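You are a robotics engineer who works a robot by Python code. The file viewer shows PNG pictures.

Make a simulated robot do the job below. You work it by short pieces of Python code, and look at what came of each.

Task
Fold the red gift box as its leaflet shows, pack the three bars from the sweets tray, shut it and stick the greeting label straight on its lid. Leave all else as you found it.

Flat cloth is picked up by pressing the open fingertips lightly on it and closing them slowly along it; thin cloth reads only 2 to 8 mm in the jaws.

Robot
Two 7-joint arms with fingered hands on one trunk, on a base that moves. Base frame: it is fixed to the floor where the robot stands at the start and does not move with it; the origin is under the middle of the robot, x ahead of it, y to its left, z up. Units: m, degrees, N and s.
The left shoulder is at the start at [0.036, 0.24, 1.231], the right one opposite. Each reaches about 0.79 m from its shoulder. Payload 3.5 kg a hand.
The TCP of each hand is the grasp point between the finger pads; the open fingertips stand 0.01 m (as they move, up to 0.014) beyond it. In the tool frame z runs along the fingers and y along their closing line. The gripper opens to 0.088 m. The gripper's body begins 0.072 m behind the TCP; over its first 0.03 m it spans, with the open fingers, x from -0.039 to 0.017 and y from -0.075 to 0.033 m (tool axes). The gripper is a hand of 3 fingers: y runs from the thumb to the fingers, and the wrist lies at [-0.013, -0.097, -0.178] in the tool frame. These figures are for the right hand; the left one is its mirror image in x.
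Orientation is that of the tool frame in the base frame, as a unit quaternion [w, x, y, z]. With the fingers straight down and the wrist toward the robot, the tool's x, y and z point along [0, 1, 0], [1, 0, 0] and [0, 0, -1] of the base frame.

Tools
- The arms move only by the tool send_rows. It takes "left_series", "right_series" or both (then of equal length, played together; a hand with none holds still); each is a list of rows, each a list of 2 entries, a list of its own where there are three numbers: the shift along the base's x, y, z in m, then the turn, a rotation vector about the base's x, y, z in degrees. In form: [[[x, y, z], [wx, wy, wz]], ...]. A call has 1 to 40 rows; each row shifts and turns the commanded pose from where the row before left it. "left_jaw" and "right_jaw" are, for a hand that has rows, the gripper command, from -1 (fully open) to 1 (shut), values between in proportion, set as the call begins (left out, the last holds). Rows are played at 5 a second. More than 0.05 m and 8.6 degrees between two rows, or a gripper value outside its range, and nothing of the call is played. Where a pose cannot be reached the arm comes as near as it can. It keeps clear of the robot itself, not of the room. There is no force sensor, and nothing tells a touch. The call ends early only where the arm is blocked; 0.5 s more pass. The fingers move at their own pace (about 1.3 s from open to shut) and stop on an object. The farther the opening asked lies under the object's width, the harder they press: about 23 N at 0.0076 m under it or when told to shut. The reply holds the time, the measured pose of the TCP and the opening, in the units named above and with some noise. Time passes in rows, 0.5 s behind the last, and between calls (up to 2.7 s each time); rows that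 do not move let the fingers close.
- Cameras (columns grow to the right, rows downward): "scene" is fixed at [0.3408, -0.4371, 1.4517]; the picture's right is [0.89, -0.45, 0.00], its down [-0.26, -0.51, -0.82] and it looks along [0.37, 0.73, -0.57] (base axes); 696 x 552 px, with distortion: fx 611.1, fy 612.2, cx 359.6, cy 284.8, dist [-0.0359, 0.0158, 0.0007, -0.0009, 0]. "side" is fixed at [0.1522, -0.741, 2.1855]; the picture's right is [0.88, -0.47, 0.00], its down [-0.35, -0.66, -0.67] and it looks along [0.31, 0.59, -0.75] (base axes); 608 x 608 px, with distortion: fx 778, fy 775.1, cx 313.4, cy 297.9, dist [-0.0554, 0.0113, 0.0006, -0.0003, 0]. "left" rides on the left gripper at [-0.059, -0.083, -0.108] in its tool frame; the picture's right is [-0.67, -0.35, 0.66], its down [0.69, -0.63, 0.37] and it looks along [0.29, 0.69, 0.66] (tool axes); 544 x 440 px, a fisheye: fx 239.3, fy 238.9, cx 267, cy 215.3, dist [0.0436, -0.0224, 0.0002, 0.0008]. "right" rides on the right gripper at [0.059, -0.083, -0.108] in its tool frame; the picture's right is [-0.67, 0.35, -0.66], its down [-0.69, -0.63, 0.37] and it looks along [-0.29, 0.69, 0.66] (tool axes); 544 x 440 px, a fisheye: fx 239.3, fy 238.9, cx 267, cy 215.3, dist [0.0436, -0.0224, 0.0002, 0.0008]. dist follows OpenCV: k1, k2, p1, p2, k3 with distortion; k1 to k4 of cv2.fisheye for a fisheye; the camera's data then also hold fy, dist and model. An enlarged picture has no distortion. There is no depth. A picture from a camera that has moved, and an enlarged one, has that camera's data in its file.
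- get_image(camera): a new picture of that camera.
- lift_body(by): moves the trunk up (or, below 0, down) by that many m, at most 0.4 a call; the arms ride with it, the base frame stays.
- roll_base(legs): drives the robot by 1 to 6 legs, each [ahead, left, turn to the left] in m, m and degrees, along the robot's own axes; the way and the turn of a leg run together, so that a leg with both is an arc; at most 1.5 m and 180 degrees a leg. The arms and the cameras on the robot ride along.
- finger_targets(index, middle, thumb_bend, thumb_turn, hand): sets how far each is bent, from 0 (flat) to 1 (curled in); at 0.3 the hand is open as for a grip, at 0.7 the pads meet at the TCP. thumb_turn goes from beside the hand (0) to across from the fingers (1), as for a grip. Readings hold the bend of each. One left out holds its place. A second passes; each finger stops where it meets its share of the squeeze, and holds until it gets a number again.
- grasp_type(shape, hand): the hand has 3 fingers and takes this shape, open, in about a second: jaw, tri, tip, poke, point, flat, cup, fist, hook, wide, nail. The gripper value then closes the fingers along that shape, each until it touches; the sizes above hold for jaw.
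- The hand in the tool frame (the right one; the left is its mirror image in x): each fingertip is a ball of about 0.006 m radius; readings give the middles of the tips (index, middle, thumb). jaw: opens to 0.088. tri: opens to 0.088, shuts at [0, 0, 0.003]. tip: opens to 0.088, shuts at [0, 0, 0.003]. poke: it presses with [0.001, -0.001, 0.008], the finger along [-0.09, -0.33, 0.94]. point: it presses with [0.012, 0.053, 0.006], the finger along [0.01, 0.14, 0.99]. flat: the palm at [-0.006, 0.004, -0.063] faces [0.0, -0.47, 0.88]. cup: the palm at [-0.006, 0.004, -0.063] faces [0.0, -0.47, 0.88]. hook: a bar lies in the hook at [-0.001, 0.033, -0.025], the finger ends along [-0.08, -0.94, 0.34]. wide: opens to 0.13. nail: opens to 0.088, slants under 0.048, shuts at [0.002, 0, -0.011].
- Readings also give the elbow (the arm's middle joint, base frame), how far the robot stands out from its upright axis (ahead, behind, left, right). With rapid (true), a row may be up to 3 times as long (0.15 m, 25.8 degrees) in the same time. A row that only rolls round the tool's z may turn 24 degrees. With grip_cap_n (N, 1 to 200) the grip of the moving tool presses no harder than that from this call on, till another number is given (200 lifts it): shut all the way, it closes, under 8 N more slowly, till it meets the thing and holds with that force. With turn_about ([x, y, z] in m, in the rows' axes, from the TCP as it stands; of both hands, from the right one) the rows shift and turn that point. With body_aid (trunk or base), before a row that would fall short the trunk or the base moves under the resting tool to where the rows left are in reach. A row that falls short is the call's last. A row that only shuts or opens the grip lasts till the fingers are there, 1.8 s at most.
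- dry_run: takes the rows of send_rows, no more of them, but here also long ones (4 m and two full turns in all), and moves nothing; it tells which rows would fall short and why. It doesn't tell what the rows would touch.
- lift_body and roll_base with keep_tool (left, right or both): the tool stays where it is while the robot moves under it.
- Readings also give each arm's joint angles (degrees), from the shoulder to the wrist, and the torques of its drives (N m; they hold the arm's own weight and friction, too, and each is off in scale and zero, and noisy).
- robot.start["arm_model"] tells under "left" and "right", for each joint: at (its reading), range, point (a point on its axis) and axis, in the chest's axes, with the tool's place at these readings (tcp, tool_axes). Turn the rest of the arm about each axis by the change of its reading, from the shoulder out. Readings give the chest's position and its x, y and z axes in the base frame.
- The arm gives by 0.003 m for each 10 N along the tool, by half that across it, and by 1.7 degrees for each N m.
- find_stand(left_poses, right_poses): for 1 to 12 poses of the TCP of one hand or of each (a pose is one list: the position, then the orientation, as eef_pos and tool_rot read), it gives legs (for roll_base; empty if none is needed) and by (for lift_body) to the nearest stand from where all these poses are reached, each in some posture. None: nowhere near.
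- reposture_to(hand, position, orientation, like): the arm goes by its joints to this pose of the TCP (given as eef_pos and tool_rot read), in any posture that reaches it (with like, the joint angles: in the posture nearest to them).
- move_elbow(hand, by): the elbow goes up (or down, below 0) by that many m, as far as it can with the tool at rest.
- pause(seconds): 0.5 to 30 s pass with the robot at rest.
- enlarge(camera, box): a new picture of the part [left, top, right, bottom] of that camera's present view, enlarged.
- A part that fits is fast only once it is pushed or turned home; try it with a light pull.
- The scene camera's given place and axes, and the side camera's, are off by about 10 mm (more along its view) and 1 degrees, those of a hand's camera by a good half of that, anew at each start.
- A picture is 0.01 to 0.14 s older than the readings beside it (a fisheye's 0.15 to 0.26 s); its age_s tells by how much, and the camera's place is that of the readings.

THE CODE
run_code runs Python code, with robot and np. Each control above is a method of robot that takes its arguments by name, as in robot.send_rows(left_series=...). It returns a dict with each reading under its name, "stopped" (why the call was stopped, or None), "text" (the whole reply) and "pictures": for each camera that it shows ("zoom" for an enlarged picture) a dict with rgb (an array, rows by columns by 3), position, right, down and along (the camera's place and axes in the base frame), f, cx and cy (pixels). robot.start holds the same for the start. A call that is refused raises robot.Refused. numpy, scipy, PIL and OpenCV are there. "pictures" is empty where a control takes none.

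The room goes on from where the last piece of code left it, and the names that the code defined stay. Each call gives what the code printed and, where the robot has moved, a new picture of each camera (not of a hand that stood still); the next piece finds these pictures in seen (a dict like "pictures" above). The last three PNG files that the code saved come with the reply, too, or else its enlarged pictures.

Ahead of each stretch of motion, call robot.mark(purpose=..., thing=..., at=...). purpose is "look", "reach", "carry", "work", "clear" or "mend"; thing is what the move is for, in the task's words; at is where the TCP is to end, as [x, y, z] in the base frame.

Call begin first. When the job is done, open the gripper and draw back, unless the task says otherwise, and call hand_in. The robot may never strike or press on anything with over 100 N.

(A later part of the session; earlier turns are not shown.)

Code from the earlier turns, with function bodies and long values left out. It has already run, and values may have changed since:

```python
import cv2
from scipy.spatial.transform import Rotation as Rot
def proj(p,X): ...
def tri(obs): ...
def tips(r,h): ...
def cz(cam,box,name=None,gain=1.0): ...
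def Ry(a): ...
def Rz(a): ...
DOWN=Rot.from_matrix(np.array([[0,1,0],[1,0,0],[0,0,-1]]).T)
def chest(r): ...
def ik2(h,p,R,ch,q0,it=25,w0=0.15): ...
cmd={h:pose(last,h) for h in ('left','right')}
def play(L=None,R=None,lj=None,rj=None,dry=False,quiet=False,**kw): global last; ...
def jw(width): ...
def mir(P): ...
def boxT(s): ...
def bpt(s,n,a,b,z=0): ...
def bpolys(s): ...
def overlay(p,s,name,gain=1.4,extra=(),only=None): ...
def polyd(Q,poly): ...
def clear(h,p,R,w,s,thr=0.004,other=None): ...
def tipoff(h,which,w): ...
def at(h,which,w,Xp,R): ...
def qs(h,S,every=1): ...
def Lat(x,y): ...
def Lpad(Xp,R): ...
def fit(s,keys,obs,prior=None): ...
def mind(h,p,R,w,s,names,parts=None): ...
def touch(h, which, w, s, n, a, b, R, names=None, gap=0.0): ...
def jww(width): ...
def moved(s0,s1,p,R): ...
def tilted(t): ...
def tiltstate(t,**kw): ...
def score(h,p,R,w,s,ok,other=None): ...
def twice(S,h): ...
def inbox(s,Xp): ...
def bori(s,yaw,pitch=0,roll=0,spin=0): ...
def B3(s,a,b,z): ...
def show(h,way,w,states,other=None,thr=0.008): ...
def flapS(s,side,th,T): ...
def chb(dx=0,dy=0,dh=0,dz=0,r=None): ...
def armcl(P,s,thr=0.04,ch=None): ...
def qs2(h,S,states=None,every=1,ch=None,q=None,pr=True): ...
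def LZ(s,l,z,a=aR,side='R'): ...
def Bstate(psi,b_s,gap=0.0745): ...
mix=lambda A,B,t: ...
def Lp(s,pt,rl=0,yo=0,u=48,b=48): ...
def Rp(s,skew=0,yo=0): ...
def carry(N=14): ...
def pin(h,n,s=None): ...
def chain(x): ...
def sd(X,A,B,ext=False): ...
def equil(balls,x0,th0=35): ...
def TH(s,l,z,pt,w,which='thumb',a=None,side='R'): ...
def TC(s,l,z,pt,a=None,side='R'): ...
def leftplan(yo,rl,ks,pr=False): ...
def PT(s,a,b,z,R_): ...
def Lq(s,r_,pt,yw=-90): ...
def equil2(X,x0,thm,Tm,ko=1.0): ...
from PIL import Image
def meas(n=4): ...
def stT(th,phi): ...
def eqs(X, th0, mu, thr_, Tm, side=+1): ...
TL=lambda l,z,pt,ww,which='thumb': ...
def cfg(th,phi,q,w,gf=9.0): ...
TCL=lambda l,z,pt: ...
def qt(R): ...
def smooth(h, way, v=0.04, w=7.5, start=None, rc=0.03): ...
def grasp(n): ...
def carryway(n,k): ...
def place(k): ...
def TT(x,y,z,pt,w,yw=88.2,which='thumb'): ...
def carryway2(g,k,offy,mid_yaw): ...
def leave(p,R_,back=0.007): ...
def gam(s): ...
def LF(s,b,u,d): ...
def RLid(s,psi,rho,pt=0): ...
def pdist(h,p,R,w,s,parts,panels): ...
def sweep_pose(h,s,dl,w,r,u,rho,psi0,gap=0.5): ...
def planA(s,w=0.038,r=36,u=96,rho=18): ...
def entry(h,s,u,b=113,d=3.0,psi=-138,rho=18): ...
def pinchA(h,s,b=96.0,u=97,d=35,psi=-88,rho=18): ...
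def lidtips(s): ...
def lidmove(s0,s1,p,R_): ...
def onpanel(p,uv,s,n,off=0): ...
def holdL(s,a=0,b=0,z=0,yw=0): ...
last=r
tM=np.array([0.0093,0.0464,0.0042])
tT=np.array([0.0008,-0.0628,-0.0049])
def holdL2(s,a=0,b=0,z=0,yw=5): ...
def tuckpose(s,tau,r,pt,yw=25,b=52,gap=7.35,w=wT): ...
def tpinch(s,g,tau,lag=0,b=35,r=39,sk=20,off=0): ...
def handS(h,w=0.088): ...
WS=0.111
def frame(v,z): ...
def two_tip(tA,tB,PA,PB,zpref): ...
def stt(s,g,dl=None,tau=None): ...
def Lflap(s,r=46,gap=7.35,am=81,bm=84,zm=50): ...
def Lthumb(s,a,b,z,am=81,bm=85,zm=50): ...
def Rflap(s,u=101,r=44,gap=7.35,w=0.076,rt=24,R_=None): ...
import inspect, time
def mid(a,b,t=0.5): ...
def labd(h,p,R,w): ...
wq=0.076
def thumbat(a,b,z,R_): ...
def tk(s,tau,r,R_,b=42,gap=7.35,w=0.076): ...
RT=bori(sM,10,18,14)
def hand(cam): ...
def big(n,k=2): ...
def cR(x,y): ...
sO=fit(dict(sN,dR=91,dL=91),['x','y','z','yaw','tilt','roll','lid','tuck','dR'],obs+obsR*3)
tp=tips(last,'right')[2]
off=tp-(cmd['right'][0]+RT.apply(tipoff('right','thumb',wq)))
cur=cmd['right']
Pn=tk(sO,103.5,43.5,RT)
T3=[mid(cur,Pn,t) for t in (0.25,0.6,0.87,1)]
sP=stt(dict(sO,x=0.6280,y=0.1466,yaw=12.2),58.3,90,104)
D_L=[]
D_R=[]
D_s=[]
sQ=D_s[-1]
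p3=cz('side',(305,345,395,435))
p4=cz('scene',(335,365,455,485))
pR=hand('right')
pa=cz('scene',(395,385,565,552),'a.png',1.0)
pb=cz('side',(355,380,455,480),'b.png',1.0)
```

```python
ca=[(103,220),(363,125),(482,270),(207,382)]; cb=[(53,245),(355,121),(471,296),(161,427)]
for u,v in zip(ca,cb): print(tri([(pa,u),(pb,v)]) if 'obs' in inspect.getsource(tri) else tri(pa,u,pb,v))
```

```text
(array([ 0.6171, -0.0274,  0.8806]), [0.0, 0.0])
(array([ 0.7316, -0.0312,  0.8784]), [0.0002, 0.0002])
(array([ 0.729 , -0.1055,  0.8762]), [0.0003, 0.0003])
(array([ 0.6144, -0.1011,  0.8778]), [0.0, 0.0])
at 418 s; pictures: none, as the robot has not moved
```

```python
for nm,u,v in (('plateL',(146,178),(102,192)),('plateR',(283,383),(246,426)),('plateR2',(305,375),(264,418)),('plateL2',(163,174),(119,185))): print(nm,tri([(pa,u),(pb,v)]))
LZ=0.877; lyaw=-2.4
Lf=np.array([0.6160,-0.0635,LZ]); lx=Rz(lyaw).apply([1,0,0]); ly=Rz(lyaw).apply([0,1,0])
sC=stt(sP,91,90,87)
def labR(yaw,tilt,skew,spin=0):
    # label's axis at yaw, far end down by tilt; hand skewed about the label's normal
    return Rz(yaw)*Ry(tilt)*Rz(skew)*Ry(-90)*Rz(spin)*DOWN
q0=np.radians(last['right_joint angles'])
for tilt,skew in ((15,0),(15,15),(15,25),(20,15),(10,15)):
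    Rg=labR(lyaw,tilt,skew); Pg=Lf+0.012*lx
    S=smooth('right',[(Pg-0.05*lx+[0,0,0.01],Rg),(Pg,Rg)],v=0.04,w=7)
    q=qs2('right',S,pr=False); q,ep,er,Pj=ik2('right',Pg,Rg,chest(last),q)
    print(tilt,skew,'pick',np.round(np.degrees(q)).astype(int),round(ep,3),'elb',np.round(Pj[3],2),'wr',np.round(Pj[5],2),armcl(Pj,sC),clear('right',Pg,Rg,0.02,sC,0.02))
    Rp=labR(sC['yaw'],18,skew); Pp=B3(sC,-38,-20,71+32)
    S2=smooth('right',[(Pp,Rp)],start=(Pg,Rg)); q=qs2('right',S2,q=q,pr=False); q,ep,er,Pj=ik2('right',Pp,Rp,chest(last),q)
    print('   place',np.round(np.degrees(q)).astype(int),round(ep,3),'elb',np.round(Pj[3],2),'wr',np.round(Pj[5],2),armcl(Pj,sC),clear('right',Pp,Rp,0.0,sC,0.02))
print(chest(last)); print({k:v for k,v in last.items() if 'stand' in k or 'out' in k})
```

```text
plateL (array([ 0.6423, -0.0163,  0.8791]), [0.0, 0.0])
plateR (array([ 0.6406, -0.11  ,  0.8714]), [0.0005, 0.0005])
plateR2 (array([ 0.6442, -0.1151,  0.8804]), [0.0002, 0.0002])
plateL2 (array([ 0.6498, -0.0158,  0.8771]), [0.0004, 0.0004])
15 0 pick [  9  23 -57  88 -72 -95 144] 0.0 elb [ 0.32 -0.31  0.95] wr [ 0.43 -0.07  0.83] {} {'cam-table': 10, 'index-disp': 13, 'middle-disp': 13, 'thumb-disp': 11, 'index-label': 8, 'middle-label': 8, 'thumb-label': 7}
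   place [ 19   7 -67  81 -71 -87 132] 0.0 elb [ 0.35 -0.21  0.94] wr [0.4  0.06 0.87] {} {'thumb-front': 6, 'thumb-lid': 10, 'thumb-tuck': 10}
15 15 pick [ 10  32 -60  90 -77 -86 155] 0.0 elb [ 0.33 -0.34  0.96] wr [ 0.44 -0.11  0.83] {} {'wrist-table': 17, 'index-disp': 14, 'middle-disp': 12, 'thumb-disp': 11, 'index-label': 8, 'middle-label': 7, 'thumb-label': 7}
   place [ 21  16 -69  86 -76 -76 141] 0.0 elb [ 0.37 -0.25  0.95] wr [0.42 0.02 0.86] {} {'thumb-front': 5, 'thumb-lid': 10, 'thumb-tuck': 10}
15 25 pick [ 12  36 -62  90 -82 -82 165] 0.0 elb [ 0.35 -0.36  0.98] wr [ 0.45 -0.14  0.82] {'table': 35} {'wrist-table': 9, 'index-disp': 15, 'middle-disp': 11, 'thumb-disp': 12, 'index-label': 8, 'middle-label': 7, 'thumb-label': 7}
   place [ 24  21 -71  87 -80 -70 150] 0.0 elb [ 0.39 -0.27  0.96] wr [ 0.44 -0.    0.86] {} {'thumb-front': 4, 'thumb-lid': 9, 'thumb-tuck': 9}
20 15 pick [  8  33 -58  95 -75 -80 149] 0.0 elb [ 0.33 -0.35  0.97] wr [ 0.43 -0.11  0.84] {} {'index-disp': 13, 'middle-disp': 11, 'thumb-disp': 13, 'index-label': 8, 'middle-label': 6, 'thumb-label': 7}
   place [ 21  16 -69  86 -76 -75 141] 0.0 elb [ 0.37 -0.25  0.95] wr [0.42 0.02 0.86] {} {'thumb-front': 5, 'thumb-lid': 10, 'thumb-tuck': 10}
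10 15 pick [ 11  30 -61  85 -80 -91 160] 0.0 elb [ 0.34 -0.34  0.96] wr [ 0.44 -0.11  0.81] {'table': 38} {'cam-table': 10, 'palm-table': 19, 'wrist-table': 6, 'index-disp': 15, 'middle-disp': 13, 'thumb-disp': 10, 'index-label': 9, 'middle-label': 8, 'thumb-label': 7}
   place [ 21  16 -69  86 -75 -76 141] 0.0 elb [ 0.37 -0.25  0.95] wr [0.42 0.02 0.86] {} {'thumb-front': 5, 'thumb-lid': 10, 'thumb-tuck': 10}
(array([0.1681, 0.005 , 1.2322]), array([[ 0.9764, -0.2078,  0.0592],
       [ 0.2074,  0.9782,  0.0134],
       [-0.0607, -0.0008,  0.9982]]))
{"left joints allow a turn about the tool's z of": [70.0, -100.0], "right joints allow a turn about the tool's z of": [40.0, -210.0], 'stands out': [0.582, 0.265, 0.453, 0.321]}
at 418 s; pictures: none, as the robot has not moved
```

```python
def via(Ra,Rb,sp,t):
    # turn from Ra to Rb with the spin sp about the tool's z taken separately
    return mix(Ra,Rb*Rz(-sp),t)*Rz(sp*t)
p0,R0=cmd['right']
for tilt,skew in ((0,0),(0,15),(5,15),(0,25),(10,15)):
    Rg=labR(lyaw,tilt,skew,-180); Pg=Lf+0.012*lx; Pp0=Pg-0.04*lx
    way=[(p0+[-0.012,-0.003,0.018],R0),(np.array([0.565,0.12,0.975]),via(R0,Rg,-180,0.25)),(np.array([0.555,0.03,0.975]),via(R0,Rg,-180,0.5)),(np.array([0.55,-0.04,0.93]),via(R0,Rg,-180,0.78)),(Pp0,Rg),(Pg,Rg)]
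    S=smooth('right',way,v=0.04,w=8)
    q=qs2('right',S,pr=(tilt,skew)==(0,15),every=3); q,ep,er,Pj=ik2('right',Pg,Rg,chest(last),q)
    print(tilt,skew,len(S),'pick',np.round(np.degrees(q)).astype(int),round(ep,3),'elb',np.round(Pj[3],2),'wr',np.round(Pj[5],2),armcl(Pj,sC),clear('right',Pg,Rg,0.02,sC,0.02))
    Rp=labR(sC['yaw'],18,skew,-180); Pp=B3(sC,-38,-20,71+32)
    S2=smooth('right',[(Pp,Rp)],start=(Pg,Rg)); q=qs2('right',S2,q=q,pr=False); q,ep,er,Pj=ik2('right',Pp,Rp,chest(last),q)
    print('   place',np.round(np.degrees(q)).astype(int),round(ep,3),'elb',np.round(Pj[3],2),'wr',np.round(Pj[5],2),armcl(Pj,sC),clear('right',Pp,Rp,0.0,sC,0.02))
```

```text
0 0 27 pick [  31   36  -71  115   20 -111  -50] 0.0 elb [ 0.44 -0.33  1.01] wr [ 0.45 -0.04  0.97] {} {'index-disp': 7, 'middle-disp': 7, 'thumb-disp': 16, 'index-label': 7, 'middle-label': 7, 'thumb-label': 9}
   place [  51   14  -71  102   53 -117  -55] 0.0 elb [ 0.49 -0.18  1.04] wr [0.46 0.1  1.05] {} {'index-front': 10, 'middle-front': -1, 'index-lid': 14, 'middle-lid': 5, 'index-tuck': 14, 'middle-tuck': 5}
2 [0.574 0.163 0.934] [ 35  18 -66 111  -1 -81  93] err 0.000 elb [ 0.44 -0.23  0.99] wr [0.44 0.05 1.03] {}
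5 [0.568 0.135 0.961] [ 35  28 -66 121  -4 -68  70] err 0.000 elb [ 0.45 -0.28  1.01] wr [0.44 0.   1.04] {}
8 [0.563 0.099 0.975] [ 37  40 -67 128  -2 -57  48] err 0.000 elb [ 0.46 -0.33  1.04] wr [ 0.45 -0.05  1.06] {}
11 [0.558 0.056 0.975] [ 39  51 -69 134   2 -49  26] err 0.000 elb [ 0.47 -0.38  1.08] wr [ 0.45 -0.09  1.06] {}
14 [0.554 0.019 0.967] [ 42  59 -73 138   7 -48   4] err 0.000 elb [ 0.47 -0.4   1.11] wr [ 0.45 -0.12  1.07] {}
17 [ 0.552 -0.011  0.948] [ 43  61 -78 140  13 -58 -16] err 0.000 elb [ 0.47 -0.41  1.12] wr [ 0.44 -0.13  1.07] {}
20 [ 0.554 -0.036  0.929] [ 41  59 -81 140  15 -71 -33] err 0.000 elb [ 0.47 -0.41  1.11] wr [ 0.42 -0.13  1.05] {}
23 [ 0.571 -0.053  0.9  ] [ 37  52 -81 133  16 -89 -45] err 0.000 elb [ 0.46 -0.39  1.07] wr [ 0.41 -0.11  1.02] {}
26 [ 0.609 -0.063  0.877] [ 35  46 -80 122  13 -96 -56] err 0.000 elb [ 0.45 -0.37  1.05] wr [ 0.43 -0.09  0.97] {}
27 [ 0.628 -0.064  0.877] [ 36  47 -79 120  13 -92 -58] err 0.000 elb [ 0.46 -0.37  1.05] wr [ 0.45 -0.09  0.97] {}
0 15 28 pick [ 32  46 -75 120  12 -91 -62] 0.0 elb [ 0.44 -0.37  1.04] wr [ 0.45 -0.09  0.97] {} {'index-disp': 6, 'middle-disp': 9, 'thumb-disp': 16, 'index-label': 7, 'middle-label': 7, 'thumb-label': 9}
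   place [ 55  24 -77 109  49 -96 -68] 0.0 elb [ 0.52 -0.23  1.06] wr [0.47 0.06 1.05] {} {'index-front': 9, 'middle-front': 0, 'index-lid': 13, 'middle-lid': 6, 'index-tuck': 13, 'middle-tuck': 6}
5 15 27 pick [ 36  48 -76 121  20 -91 -61] 0.0 elb [ 0.46 -0.37  1.06] wr [ 0.46 -0.09  0.99] {} {'index-disp': 7, 'middle-disp': 10, 'thumb-disp': 15, 'index-label': 7, 'middle-label': 7, 'thumb-label': 9}
   place [ 56  25 -78 109  49 -95 -68] 0.0 elb [ 0.52 -0.22  1.07] wr [0.47 0.06 1.05] {} {'index-front': 9, 'middle-front': 0, 'index-lid': 13, 'middle-lid': 6, 'index-tuck': 13, 'middle-tuck': 6}
0 25 28 pick [ 34  52 -78 121   7 -77 -69] 0.0 elb [ 0.45 -0.39  1.07] wr [ 0.46 -0.12  0.97] {} {'index-disp': 5, 'middle-disp': 11, 'thumb-disp': 17, 'index-label': 7, 'middle-label': 7, 'thumb-label': 9}
   place [ 57  31 -80 112  46 -80 -78] 0.0 elb [ 0.53 -0.25  1.09] wr [0.48 0.03 1.05] {} {'index-front': 8, 'middle-front': 0, 'index-lid': 12, 'middle-lid': 6, 'index-tuck': 12, 'middle-tuck': 6}
10 15 27 pick [ 40  49 -77 122  28 -90 -60] 0.0 elb [ 0.47 -0.37  1.07] wr [ 0.47 -0.09  1.  ] {} {'index-disp': 9, 'middle-disp': 12, 'thumb-disp': 14, 'index-label': 8, 'middle-label': 7, 'thumb-label': 8}
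   place [ 57  25 -78 109  49 -95 -67] 0.0 elb [ 0.52 -0.22  1.07] wr [0.47 0.06 1.05] {} {'index-front': 9, 'middle-front': 0, 'index-lid': 13, 'middle-lid': 6, 'index-tuck': 13, 'middle-tuck': 6}
at 418 s; pictures: none, as the robot has not moved
```

```python
eb=Rz(sQ['yaw']).apply([0,1,0]); ea=Rz(sQ['yaw']).apply([1,0,0])
Rg=labR(lyaw,0,0,-180); Pg=Lf+0.011*lx; Ppre=Pg-0.05*lx+[0,0,0.012]
r1=(p0-0.003*ea+[0,0,0.003],R0); r2=(p0-0.010*ea+[0,0,0.011],R0); r3=(p0-0.016*ea+[0,-0.003,0.028],R0)
way=[(np.array([0.565,0.125,0.975]),via(R0,Rg,-180,0.22)),(np.array([0.555,0.03,0.975]),via(R0,Rg,-180,0.5)),(np.array([0.553,-0.04,0.93]),via(R0,Rg,-180,0.78)),(Ppre,Rg)]
G_R=[r1,r2,r3]+smooth('right',way,v=0.04,w=8.2,start=r3)
G_L=[cmd['left']]*2; G_s=[sQ]*2
for g in (69,72,75.5,79,82.5,85.5,88,90,91.2,91.8):
    st=stt(sQ,g,None,95); G_s.append(st); G_L.append(lidmove(sQ,st,*cmd['left']))
for i,P in enumerate(G_R):
    j=min(i,len(G_L)-1); c=clear('right',*P,wq,G_s[j],0.015,other=(*G_L[j],WS))
    if c: print(i,c)
for l,st in list(zip(G_L,G_s))[2::2]+[(G_L[-1],G_s[-1])]: print(round(gam(st)),clear('left',*l,WS,st,0.008))
qs2('left',G_L,G_s,every=4); qs2('right',G_R,G_s[-1],every=5)
play(L=G_L,R=G_R,dry=True)
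```

```text
0 {'thumb-front': 3, 'middle-lid': 14, 'thumb-tuck': 4, 'HANDS index-thumb': 29}
1 {'thumb-front': 12, 'thumb-tuck': 13, 'HANDS index-thumb': 28}
2 {'HANDS index-thumb': 39}
3 {'HANDS index-thumb': 47}
69 {'index-back': 7, 'middle-back': -3, 'index-eBL': 8, 'middle-eBL': -1, 'thumb-lid': -2, 'thumb-dL': -2, 'index-oL': 7, 'middle-oL': -1, 'middle-iL': 4}
76 {'index-back': 7, 'middle-back': -1, 'middle-eBL': 1, 'thumb-lid': -2, 'thumb-dL': -2, 'index-oL': 7, 'middle-oL': 1, 'middle-iL': 6}
82 {'index-back': 7, 'middle-back': 1, 'middle-eBL': 3, 'thumb-lid': -2, 'thumb-dL': -2, 'index-oL': 7, 'middle-oL': 3, 'thumb-oL': 6, 'thumb-sL': 6, 'middle-iL': 8}
88 {'index-back': 7, 'middle-back': 2, 'thumb-eFL': 8, 'middle-eBL': 5, 'thumb-lid': -2, 'thumb-dL': -2, 'index-oL': 7, 'middle-oL': 4, 'thumb-oL': -1, 'thumb-sL': -1, 'thumb-iL': 0}
91 {'index-back': 7, 'middle-back': 3, 'thumb-eFL': 3, 'middle-eBL': 5, 'thumb-lid': -2, 'thumb-dL': -2, 'index-oL': 7, 'middle-oL': 5, 'thumb-oL': -6, 'thumb-sL': -6, 'thumb-iL': -5}
92 {'index-back': 7, 'middle-back': 3, 'thumb-eFL': 3, 'middle-eBL': 5, 'thumb-lid': -2, 'thumb-dL': -2, 'index-oL': 7, 'middle-oL': 5, 'thumb-oL': -7, 'thumb-sL': -7, 'thumb-iL': -6}
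3 [0.647 0.234 0.882] [ 19  29 -22  76 120 -44  36] err 0.000 elb [0.24 0.4  0.98] wr [0.52 0.39 0.91] {}
7 [0.645 0.233 0.874] [ 16  21 -13  70 128 -50  13] err 0.000 elb [0.24 0.36 0.96] wr [0.51 0.39 0.88] {}
11 [0.645 0.233 0.87 ] [ 17  17  -9  66 132 -55   3] err 0.000 elb [0.24 0.35 0.96] wr [0.51 0.39 0.87] {'table': 26}
4 [0.572 0.163 0.941] [ 31  15 -62 112  -1 -82  88] err 0.000 elb [ 0.42 -0.23  0.97] wr [0.43 0.05 1.04] {}
9 [0.563 0.106 0.974] [ 34  33 -64 128   0 -67  53] err 0.000 elb [ 0.45 -0.31  1.01] wr [ 0.44 -0.03  1.06] {}
14 [0.556 0.039 0.973] [ 37  50 -68 137   8 -61  17] err 0.000 elb [ 0.46 -0.38  1.07] wr [ 0.44 -0.09  1.07] {}
19 [ 0.554 -0.017  0.945] [ 38  52 -74 141  20 -80 -12] err 0.000 elb [ 0.47 -0.39  1.08] wr [ 0.42 -0.1   1.07] {}
24 [ 0.566 -0.052  0.908] [  33   42  -76  132   26 -111  -33] err 0.000 elb [ 0.45 -0.35  1.03] wr [ 0.4  -0.07  1.03] {}
27 [ 0.577 -0.062  0.889] [  29   35  -75  122   23 -124  -42] err 0.000 elb [ 0.43 -0.33  1.  ] wr [ 0.4  -0.04  0.99] {}
28 rows; every row is in reach
left fingertips at the last pose, as now bent (base frame): [[0.711, 0.258, 0.874], [0.692, 0.24, 0.859], [0.584, 0.223, 0.871]]
right fingertips at the last pose, as now bent (base frame): [[0.581, -0.067, 0.844], [0.581, -0.053, 0.844], [0.58, -0.062, 0.933]]
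at 418 s; pictures: scene, side
```

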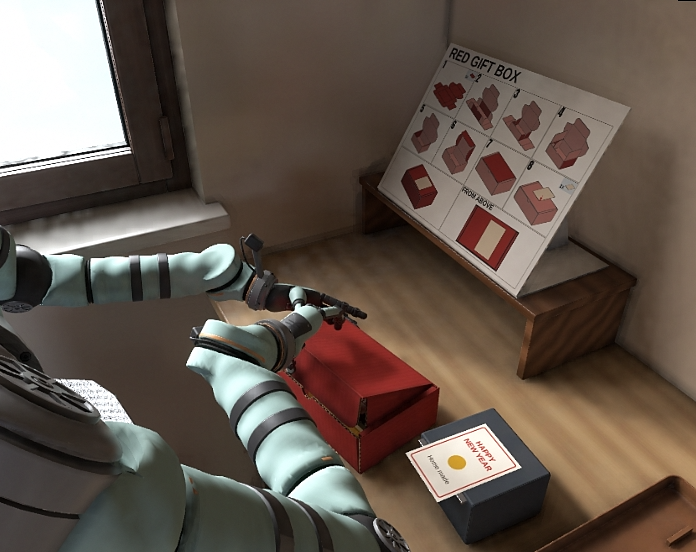

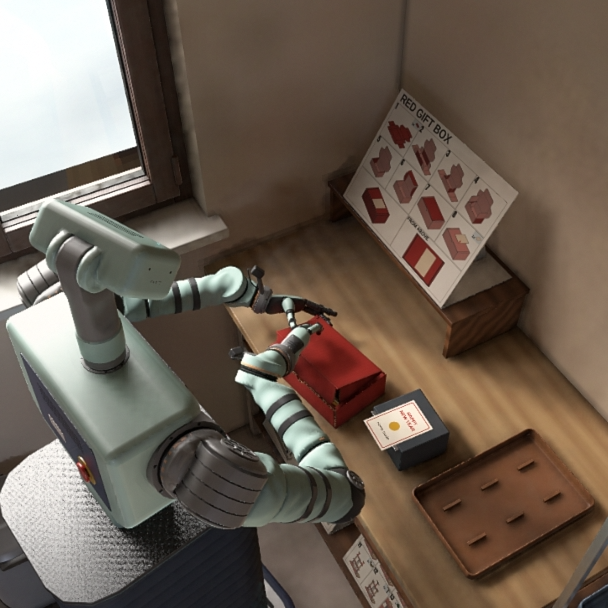

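```python
tTm=np.array(last['left_fingertips'][2]); print(tTm,tT)
G_L=[cmd['left']]*2; G_s=[sQ]*2
gs=(69,72,75.5,79,82.5,85.5,88,90,91.2,91.8)
for i,g in enumerate(gs):
    st=stt(sQ,g,None,95); G_s.append(st); p,R_=lidmove(sQ,st,*cmd['left']); t=min(1,(i+0.7)/7.5); an=30*t
    X=p+R_.apply(tT)-eb*0.006*np.radians(an); R2=Rot.from_rotvec(ea*np.radians(an))*R_
    G_L.append((X-R2.apply(tT),R2))
for l,st in list(zip(G_L,G_s))[2:]: print(round(gam(st)),inbox(st,l[0]+l[1].apply(tT)),inbox(st,l[0]+l[1].apply(tM)),clear('left',*l,WS,st,0.005))
for i,P in enumerate(G_R):
    j=min(i,len(G_L)-1); c=clear('right',*P,wq,G_s[j],0.015,other=(*G_L[j],WS))
    if c: print(i,c)
qs2('left',G_L,G_s,every=4)
print(max(np.degrees((b[1]*a[1].inv()).magnitude()) for a,b in zip(G_L[:-1],G_L[1:])))
d=play(L=G_L,R=G_R,dry=True)
```

```text
[ 0.0031 -0.0608 -0.0029] [ 0.0008 -0.0628 -0.0049]
69 [-19.  85. 109.] [75. 80. 52.] {'middle-back': -3, 'middle-eBL': 0, 'thumb-lid': -2, 'thumb-dL': -2, 'middle-oL': -1, 'middle-iL': 4}
72 [-21.  84. 105.] [75. 83. 52.] {'middle-back': -2, 'middle-eBL': 0, 'thumb-lid': -1, 'thumb-dL': -1, 'middle-oL': 0}
76 [-23.  84.  99.] [76. 85. 52.] {'middle-back': -1, 'middle-eBL': 1, 'thumb-lid': -1, 'thumb-dL': 0, 'middle-oL': 1}
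79 [-25.  84.  93.] [77. 86. 53.] {'middle-back': 0, 'middle-eBL': 2, 'thumb-lid': -1, 'thumb-dL': 1, 'middle-oL': 2}
82 [-26.  83.  87.] [78. 87. 53.] {'middle-back': 1, 'middle-eBL': 3, 'thumb-lid': -1, 'thumb-dL': 2, 'middle-oL': 3}
86 [-27.  83.  82.] [79. 87. 53.] {'middle-back': 2, 'middle-eBL': 4, 'thumb-lid': -1, 'thumb-dL': 3, 'middle-oL': 4}
88 [-28.  82.  78.] [79. 86. 54.] {'middle-back': 2, 'middle-eBL': 4, 'thumb-lid': -1, 'thumb-dL': 3, 'middle-oL': 4}
90 [-28.  82.  75.] [80. 85. 54.] {'middle-back': 3, 'middle-eBL': 5, 'thumb-lid': -1, 'thumb-dL': 4, 'middle-oL': 5}
91 [-28.  82.  73.] [80. 84. 54.] {'middle-back': 3, 'middle-eBL': 5, 'thumb-lid': -1, 'thumb-dL': 4, 'thumb-sL': 4, 'thumb-iL': 4}
92 [-28.  82.  71.] [80. 83. 54.] {'middle-back': 3, 'thumb-lid': -1, 'thumb-dL': 4, 'thumb-sL': 3, 'thumb-iL': 3}
0 {'thumb-front': 3, 'middle-lid': 14, 'thumb-tuck': 4, 'HANDS index-thumb': 29}
1 {'thumb-front': 12, 'thumb-tuck': 13, 'HANDS index-thumb': 28}
2 {'HANDS index-thumb': 38}
3 {'HANDS index-thumb': 47}
3 [0.646 0.236 0.882] [ 20  34 -27  81 111 -38  43] err 0.000 elb [0.24 0.42 0.99] wr [0.52 0.38 0.93] {}
7 [0.645 0.235 0.873] [ 22  39 -33  86  95 -29  40] err 0.000 elb [0.24 0.43 1.01] wr [0.51 0.37 0.95] {}
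11 [0.645 0.232 0.868] [ 24  42 -39  88  87 -24  40] err 0.000 elb [0.25 0.45 1.02] wr [0.52 0.36 0.95] {}
5.314604770681125
28 rows; every row is in reach
left fingertips at the last pose, as now bent (base frame): [[0.712, 0.254, 0.877], [0.69, 0.246, 0.858], [0.585, 0.222, 0.871]]
right fingertips at the last pose, as now bent (base frame): [[0.581, -0.067, 0.844], [0.581, -0.053, 0.844], [0.58, -0.062, 0.933]]
at 418 s; pictures: scene, side
```

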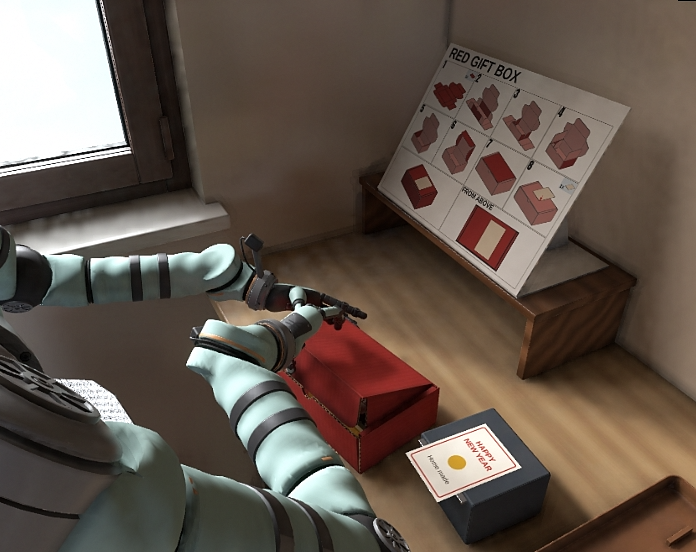

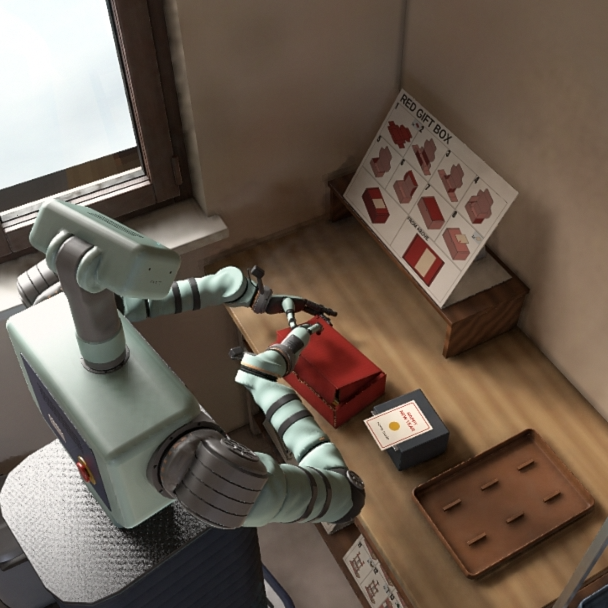

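```python
w1=(np.array([0.560,0.075,0.978]),via(R0,Rg,-180,0.36))
G1=[r1,r2,r3]+smooth('right',[(np.array([0.568,0.15,0.965]),via(R0,Rg,-180,0.14)),w1],v=0.04,w=8.2,start=r3)
print(len(G1),len(G_L))
for i,P in enumerate(G1):
    j=min(i,len(G_L)-1); c=clear('right',*P,wq,G_s[j],0.015,other=(*G_L[j],WS))
    if c: print(i,c)
robot.mark(purpose='work',thing='red gift box: lid',at=G_L[-1][0].tolist())
r=play(L=G_L,R=G1)
sR_=stt(sQ,91,90,87)
p1=cz('side',(245,290,405,450),'a.png',1.3); p2=cz('scene',(240,280,470,500),'b.png',1.3)
overlay(p1,sR_,'c.png',1.3,only=['lid','front','oR'])
print([inbox(sQ,t) for t in tips(last,'left')],last['left_fingertips'])
```

```text
13 12
0 {'thumb-front': 3, 'middle-lid': 14, 'thumb-tuck': 4, 'HANDS index-thumb': 29}
1 {'thumb-front': 12, 'thumb-tuck': 13, 'HANDS index-thumb': 28}
2 {'HANDS index-thumb': 38}
3 {'HANDS index-thumb': 47}
left p [0.646  0.2319 0.87  ] err mm [ 1.1 -0.4  1.8] deg [-0.2  0.1 -0.4] w 0.1166 elb [0.238, 0.4272, 1.0013] q [ 20  37 -30  89  86 -33  39]
right p [0.5607 0.076  0.9772] err mm [ 0.7  1.  -0.8] deg [-0.1  0.1 -0.3] w 0.0759 elb [0.5463, -0.3154, 1.1488] q [ 65  47 -95 134  -3 -75  75]
[array([106.,  86.,  76.]), array([82., 83., 55.]), array([-26.,  82.,  72.])] [[-0.0085, 0.0699, -0.0092], [0.0097, 0.0474, 0.0039], [0.0018, -0.0618, -0.0042]]
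at 422 s; pictures: scene, right, left, side, a.png, b.png, c.png
```

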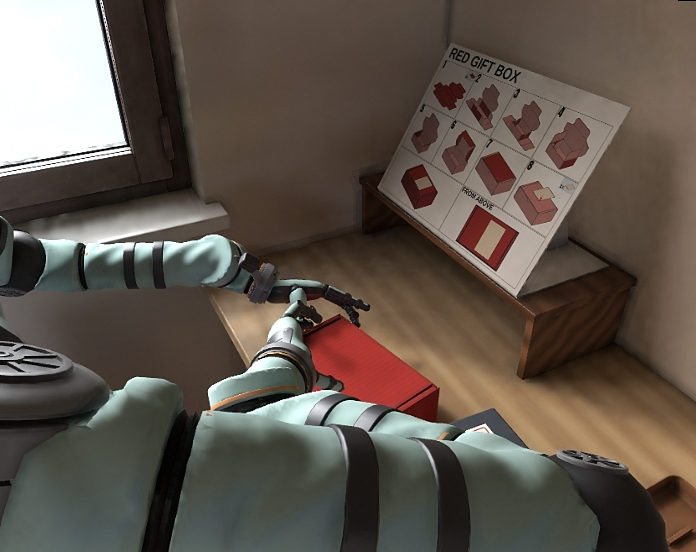

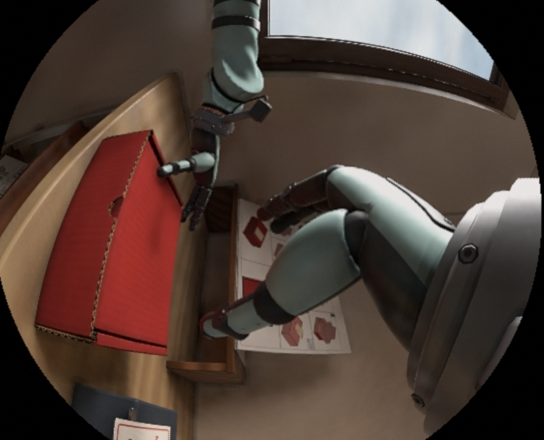

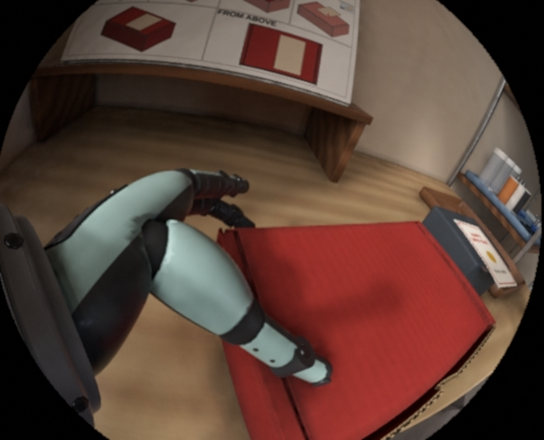

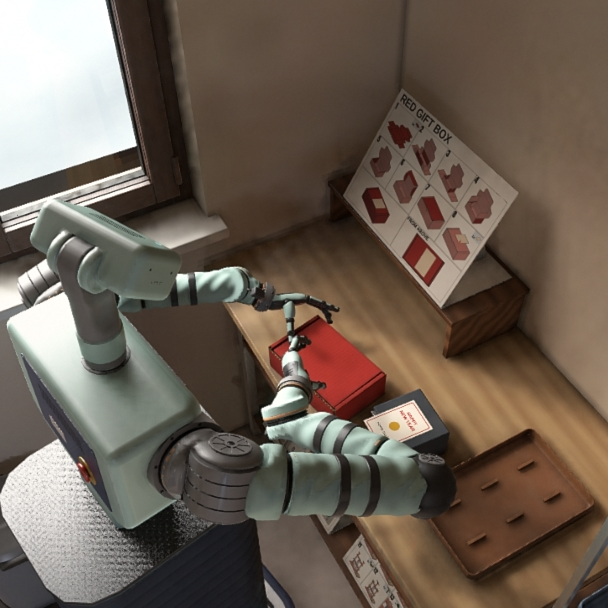

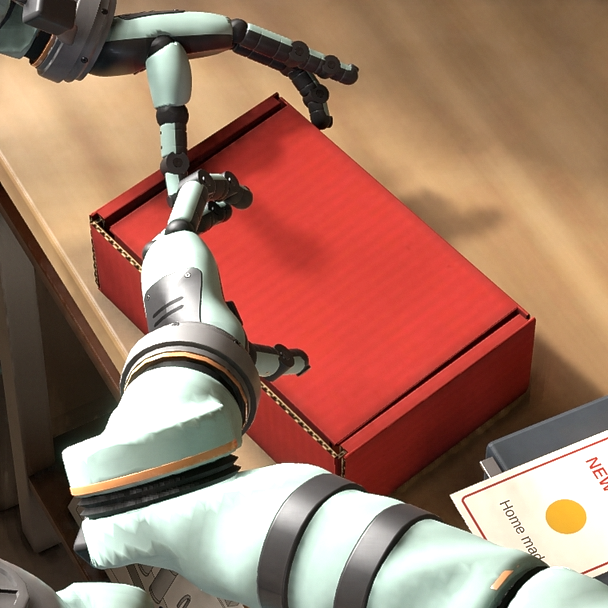

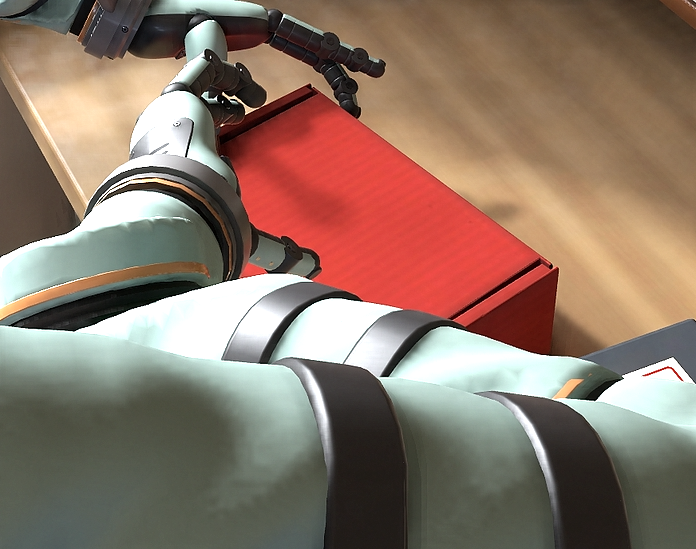

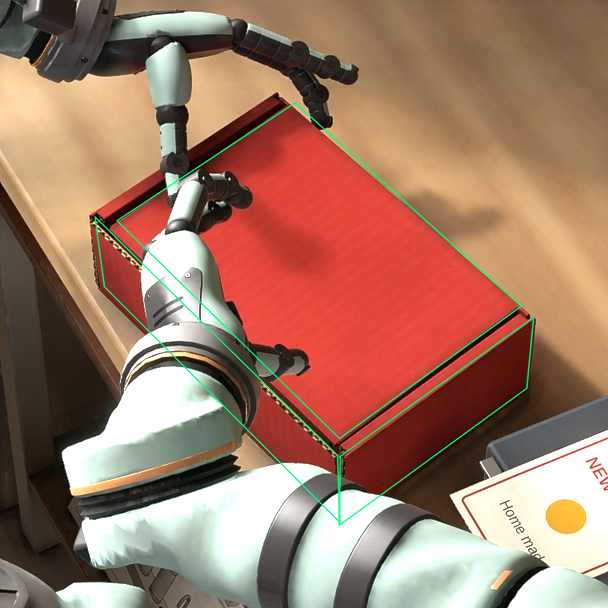

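```python
wL=0.044
for yw in (-90,-75,-60):
    RLp=bori(sR_,yw,0,0); Pl=B3(sR_,46,-20,69.35+9)
    S=smooth('left',[(B3(sR_,35,85,130),mix(cmd['left'][1],RLp,0.35)),(B3(sR_,46,60,150),RLp),(Pl,RLp)],w=7.5)
    q=qs2('left',S,pr=False); q,ep,er,Pj=ik2('left',Pl,RLp,chest(last),q)
    Rp=labR(sR_['yaw'],22,0,-180); Pp=B3(sR_,-36,-20,70+38)
    print(yw,len(S),np.round(np.degrees(q)).astype(int),round(ep,3),'elb',np.round(Pj[3],2),'wr',np.round(Pj[5],2),armcl(Pj,sR_),clear('left',Pl,RLp,wL,sR_,0.02,other=(Pp,Rp,0.0)))
RLp=bori(sR_,-85,0,0)
pl,Rl=cmd['left']
H_L=smooth('left',[(pl+[0.002,0,0.02],Rl),(B3(sR_,38,85,125),mix(Rl,RLp,0.3)),(B3(sR_,46,70,135),RLp)],v=0.025,w=7.5,rc=0.01)
H_R=smooth('right',[(np.array([0.553,-0.025,0.94]),via(R0,Rg,-180,0.72)),(Pg-0.04*lx+[0,0,0.004],Rg)],v=0.04,w=8.0)
print(len(H_L),len(H_R))
for i,l in enumerate(H_L):
    c=clear('left',*l,WS,sR_,0.008,other=(*H_R[min(i,len(H_R)-1)],0.076))
    if c: print('L',i,c)
for i,l in enumerate(H_R):
    c=clear('right',*l,0.076 if i<4 else 0.03,sR_,0.02)
    if c: print('R',i,c)
qs2('left',H_L,sR_,every=3); qs2('right',H_R,sR_,every=4)
d=play(L=H_L,R=H_R,dry=True)
```

```text
-90 18 [ 55  22 -45  64 103 -80 -33] 0.0 elb [0.41 0.35 1.07] wr [0.67 0.23 1.06] {} {'middle-back': 10, 'thumb-back': 18, 'index-lid': 1, 'middle-lid': 0, 'thumb-lid': 0}
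-75 17 [ 54  27 -51  74  93 -68 -15] 0.0 elb [0.4  0.37 1.08] wr [0.64 0.23 1.06] {} {'index-back': 16, 'middle-back': 4, 'index-lid': 0, 'middle-lid': 0, 'thumb-lid': 1, 'HANDS cam-thumb': 49}
-60 15 [ 54  30 -56  81  79 -61   8] 0.0 elb [0.39 0.39 1.08] wr [0.62 0.22 1.06] {} {'index-back': 9, 'middle-back': 0, 'index-lid': 0, 'middle-lid': 0, 'thumb-lid': 1, 'HANDS cam-thumb': 26}
16 17
L 0 {'middle-back': 4, 'middle-lid': 4}
2 [0.647 0.234 0.903] [ 27  43 -35  90  94 -35  31] err 0.000 elb [0.26 0.45 1.03] wr [0.53 0.37 0.99] {}
5 [0.648 0.236 0.924] [ 33  44 -35  87 107 -49  12] err 0.000 elb [0.29 0.46 1.05] wr [0.56 0.39 1.03] {}
8 [0.651 0.234 0.93 ] [ 40  43 -36  83 112 -62  -2] err 0.000 elb [0.32 0.45 1.07] wr [0.6  0.38 1.06] {}
11 [0.654 0.229 0.933] [ 47  41 -39  80 113 -73 -14] err 0.000 elb [0.35 0.44 1.08] wr [0.62 0.36 1.09] {}
14 [0.658 0.225 0.936] [ 52  39 -42  79 112 -82 -24] err 0.000 elb [0.37 0.43 1.1 ] wr [0.64 0.33 1.11] {}
15 [0.658 0.225 0.937] [ 53  39 -43  79 111 -83 -26] err 0.000 elb [0.37 0.43 1.1 ] wr [0.64 0.32 1.11] {}
3 [0.557 0.036 0.963] [ 54  52 -86 137   7 -70  34] err 0.000 elb [ 0.51 -0.36  1.12] wr [ 0.43 -0.08  1.07] {}
7 [ 0.555 -0.006  0.947] [ 48  54 -83 140  17 -78   1] err 0.000 elb [ 0.5  -0.37  1.11] wr [ 0.42 -0.1   1.07] {}
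11 [ 0.565 -0.038  0.919] [  42   47  -81  136   26 -100  -21] err 0.000 elb [ 0.48 -0.36  1.07] wr [ 0.41 -0.08  1.04] {}
15 [ 0.585 -0.06   0.885] [  34   37  -79  122   26 -121  -36] err 0.000 elb [ 0.45 -0.33  1.02] wr [ 0.41 -0.05  0.99] {}
16 [ 0.587 -0.062  0.881] [  33   36  -78  120   25 -122  -39] err 0.000 elb [ 0.44 -0.33  1.01] wr [ 0.41 -0.04  0.98] {}
17 rows; every row is in reach
left fingertips at the last pose, as now bent (base frame): [[0.671, 0.156, 0.946], [0.68, 0.183, 0.933], [0.642, 0.284, 0.942]]
right fingertips at the last pose, as now bent (base frame): [[0.591, -0.067, 0.837], [0.591, -0.053, 0.837], [0.589, -0.062, 0.925]]
at 422 s; pictures: scene, side
```

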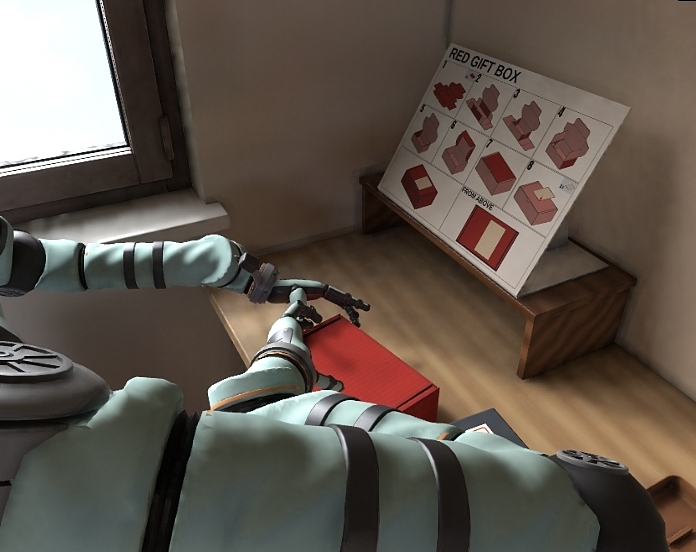

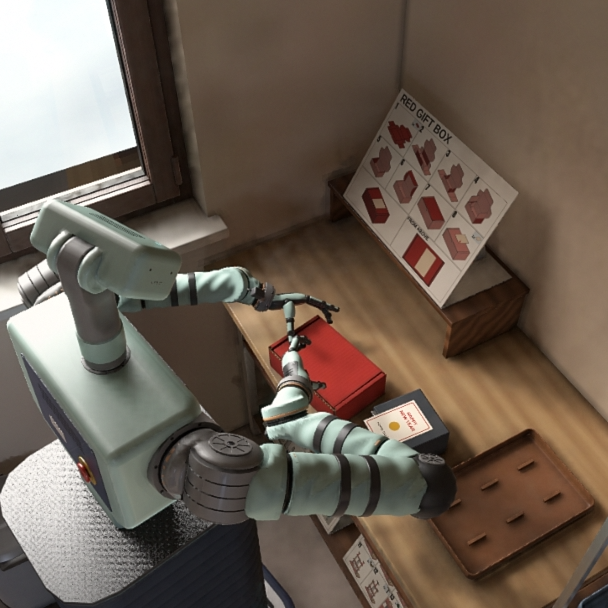

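```python
robot.mark(purpose='reach',thing='greeting label',at=H_R[-1][0].tolist())
r=play(L=H_L,R=H_R,rj=jw(0.028))
p1=cz('side',(245,290,405,450),'a.png',1.3); p2=cz('scene',(240,280,470,500),'b.png',1.3)
pR=hand('right'); pL=hand('left')
Lc=[np.array([*c,LZ]) for c in ((0.6177,-0.0262),(0.7318,-0.0309),(0.7288,-0.1057),(0.6146,-0.1008))]
overlay(pR,sR_,'c.png',1.2,only=['lid','front','oR'],extra=Lc); big('c.png')
print(last['right_fingertips'])
```

```text
left p [0.6581 0.2246 0.9379] err mm [-0.1 -0.1  0.9] deg [ 0.   0.6 -0.2] w 0.1161 elb [0.3742, 0.4229, 1.1004] q [ 52  37 -41  79 111 -86 -24]
right p [ 0.5886 -0.061   0.8793] err mm [ 1.6  1.3 -1.7] deg [ 0.1 -0.1  0.3] w 0.0275 elb [0.5644, -0.1859, 1.1708] q [  80   24 -126  120   60 -122   15]
[[0.005, 0.0203, 0.0028], [-0.0089, 0.0206, 0.0038], [0.0006, -0.021, 0.0022]]
at 426 s; pictures: scene, right, left, side, a.png, b.png, c.png
```

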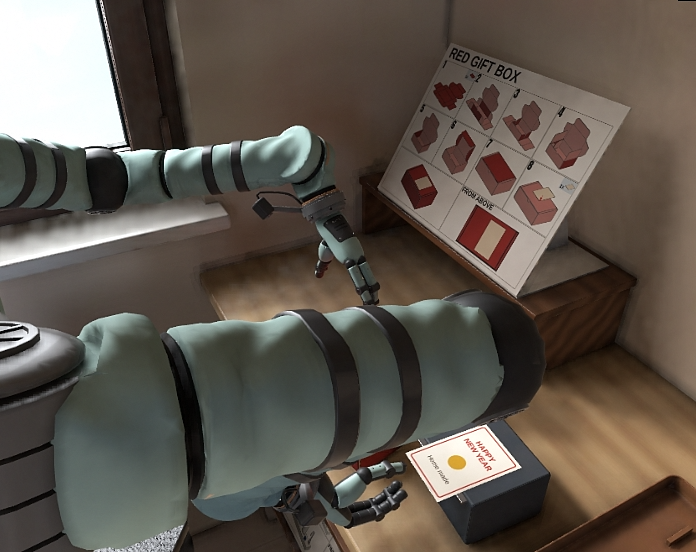

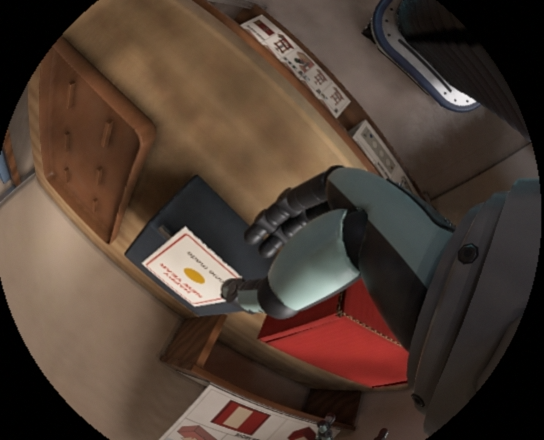

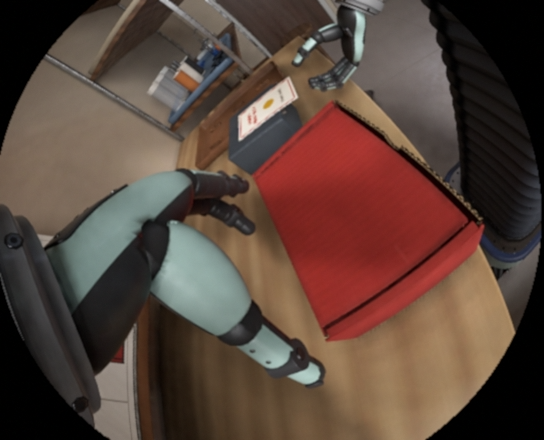

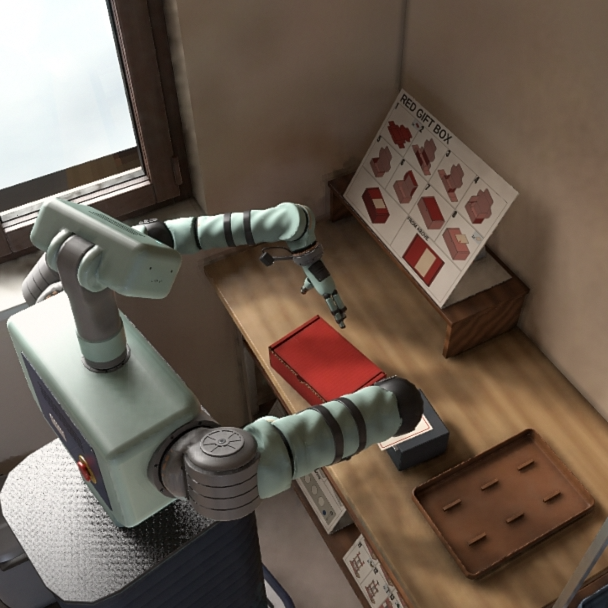

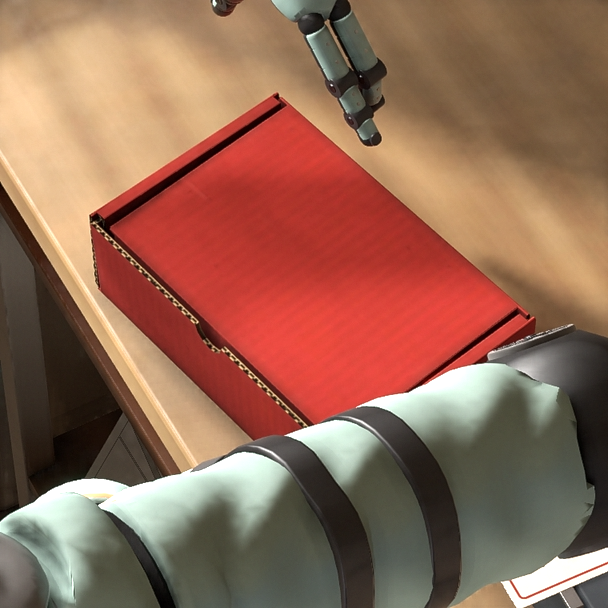

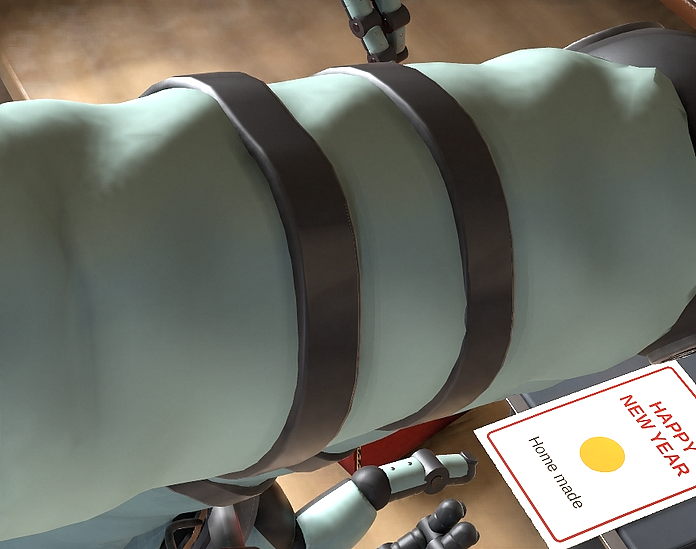

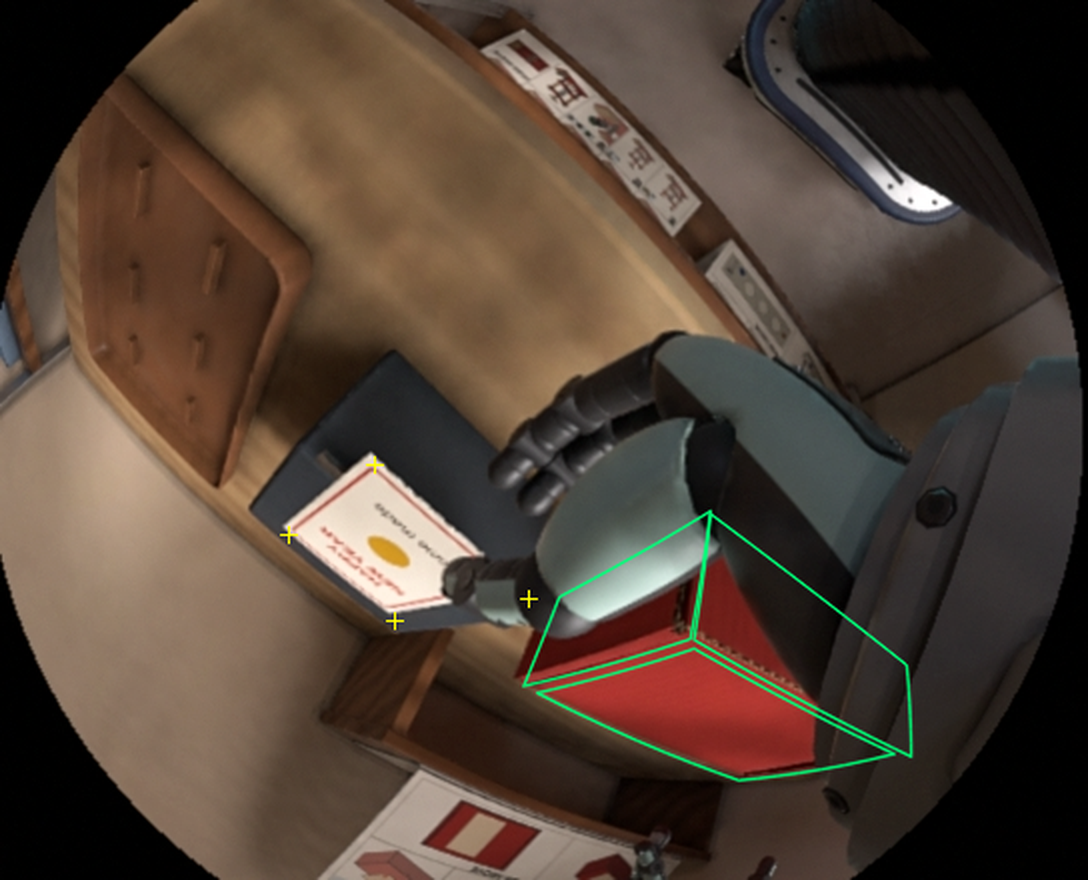

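```python
ps=[hand('right') for _ in range(6)]
print([np.round(p['position'],4).tolist() for p in ps])
def avg(ps):
    o=dict(ps[0]); o['position']=np.mean([p['position'] for p in ps],0); o['rgb']=np.mean([p['rgb'] for p in ps],0)
    M=Rot.from_matrix([np.c_[p['right'],p['down'],p['along']] for p in ps]).mean().as_matrix(); o['right'],o['down'],o['along']=M[:,0],M[:,1],M[:,2]; return o
pR=avg(ps); pL=avg([hand('left') for _ in range(6)])
def crop(p,box,k,name,gain=1.0,pts=()):
    im=Image.fromarray(np.clip(p['rgb']*float(gain),0,255).astype(np.uint8)).crop(box); im=np.array(im.resize((im.width*k,im.height*k),Image.LANCZOS))
    for X in pts:
        u=proj(p,X); cv2.drawMarker(im,(int(round((u[0]-box[0]+0.5)*k-0.5)),int(round((u[1]-box[1]+0.5)*k-0.5))),(0,255,0),cv2.MARKER_CROSS,11,1)
    Image.fromarray(im).save(name)
    return lambda x,y:(box[0]+(x+0.5)/k-0.5,box[1]+(y+0.5)/k-0.5)
fR=crop(pR,(120,190,300,330),5,'a.png',1.0,Lc); fL=crop(pL,(220,20,380,160),5,'b.png',1.0,Lc+list(tips(last,'right')))
p2=cz('scene',(340,400,540,552)); crop(p2,(0,0,696,528),1,'c.png',1.0,Lc+list(tips(last,'right')))
```

```text
[[0.4763, -0.1108, 0.959], [0.4763, -0.1108, 0.959], [0.4763, -0.1108, 0.959], [0.4763, -0.1108, 0.959], [0.4763, -0.1108, 0.959], [0.4763, -0.1108, 0.959]]
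at 426 s; pictures: a.png, b.png, c.png
```

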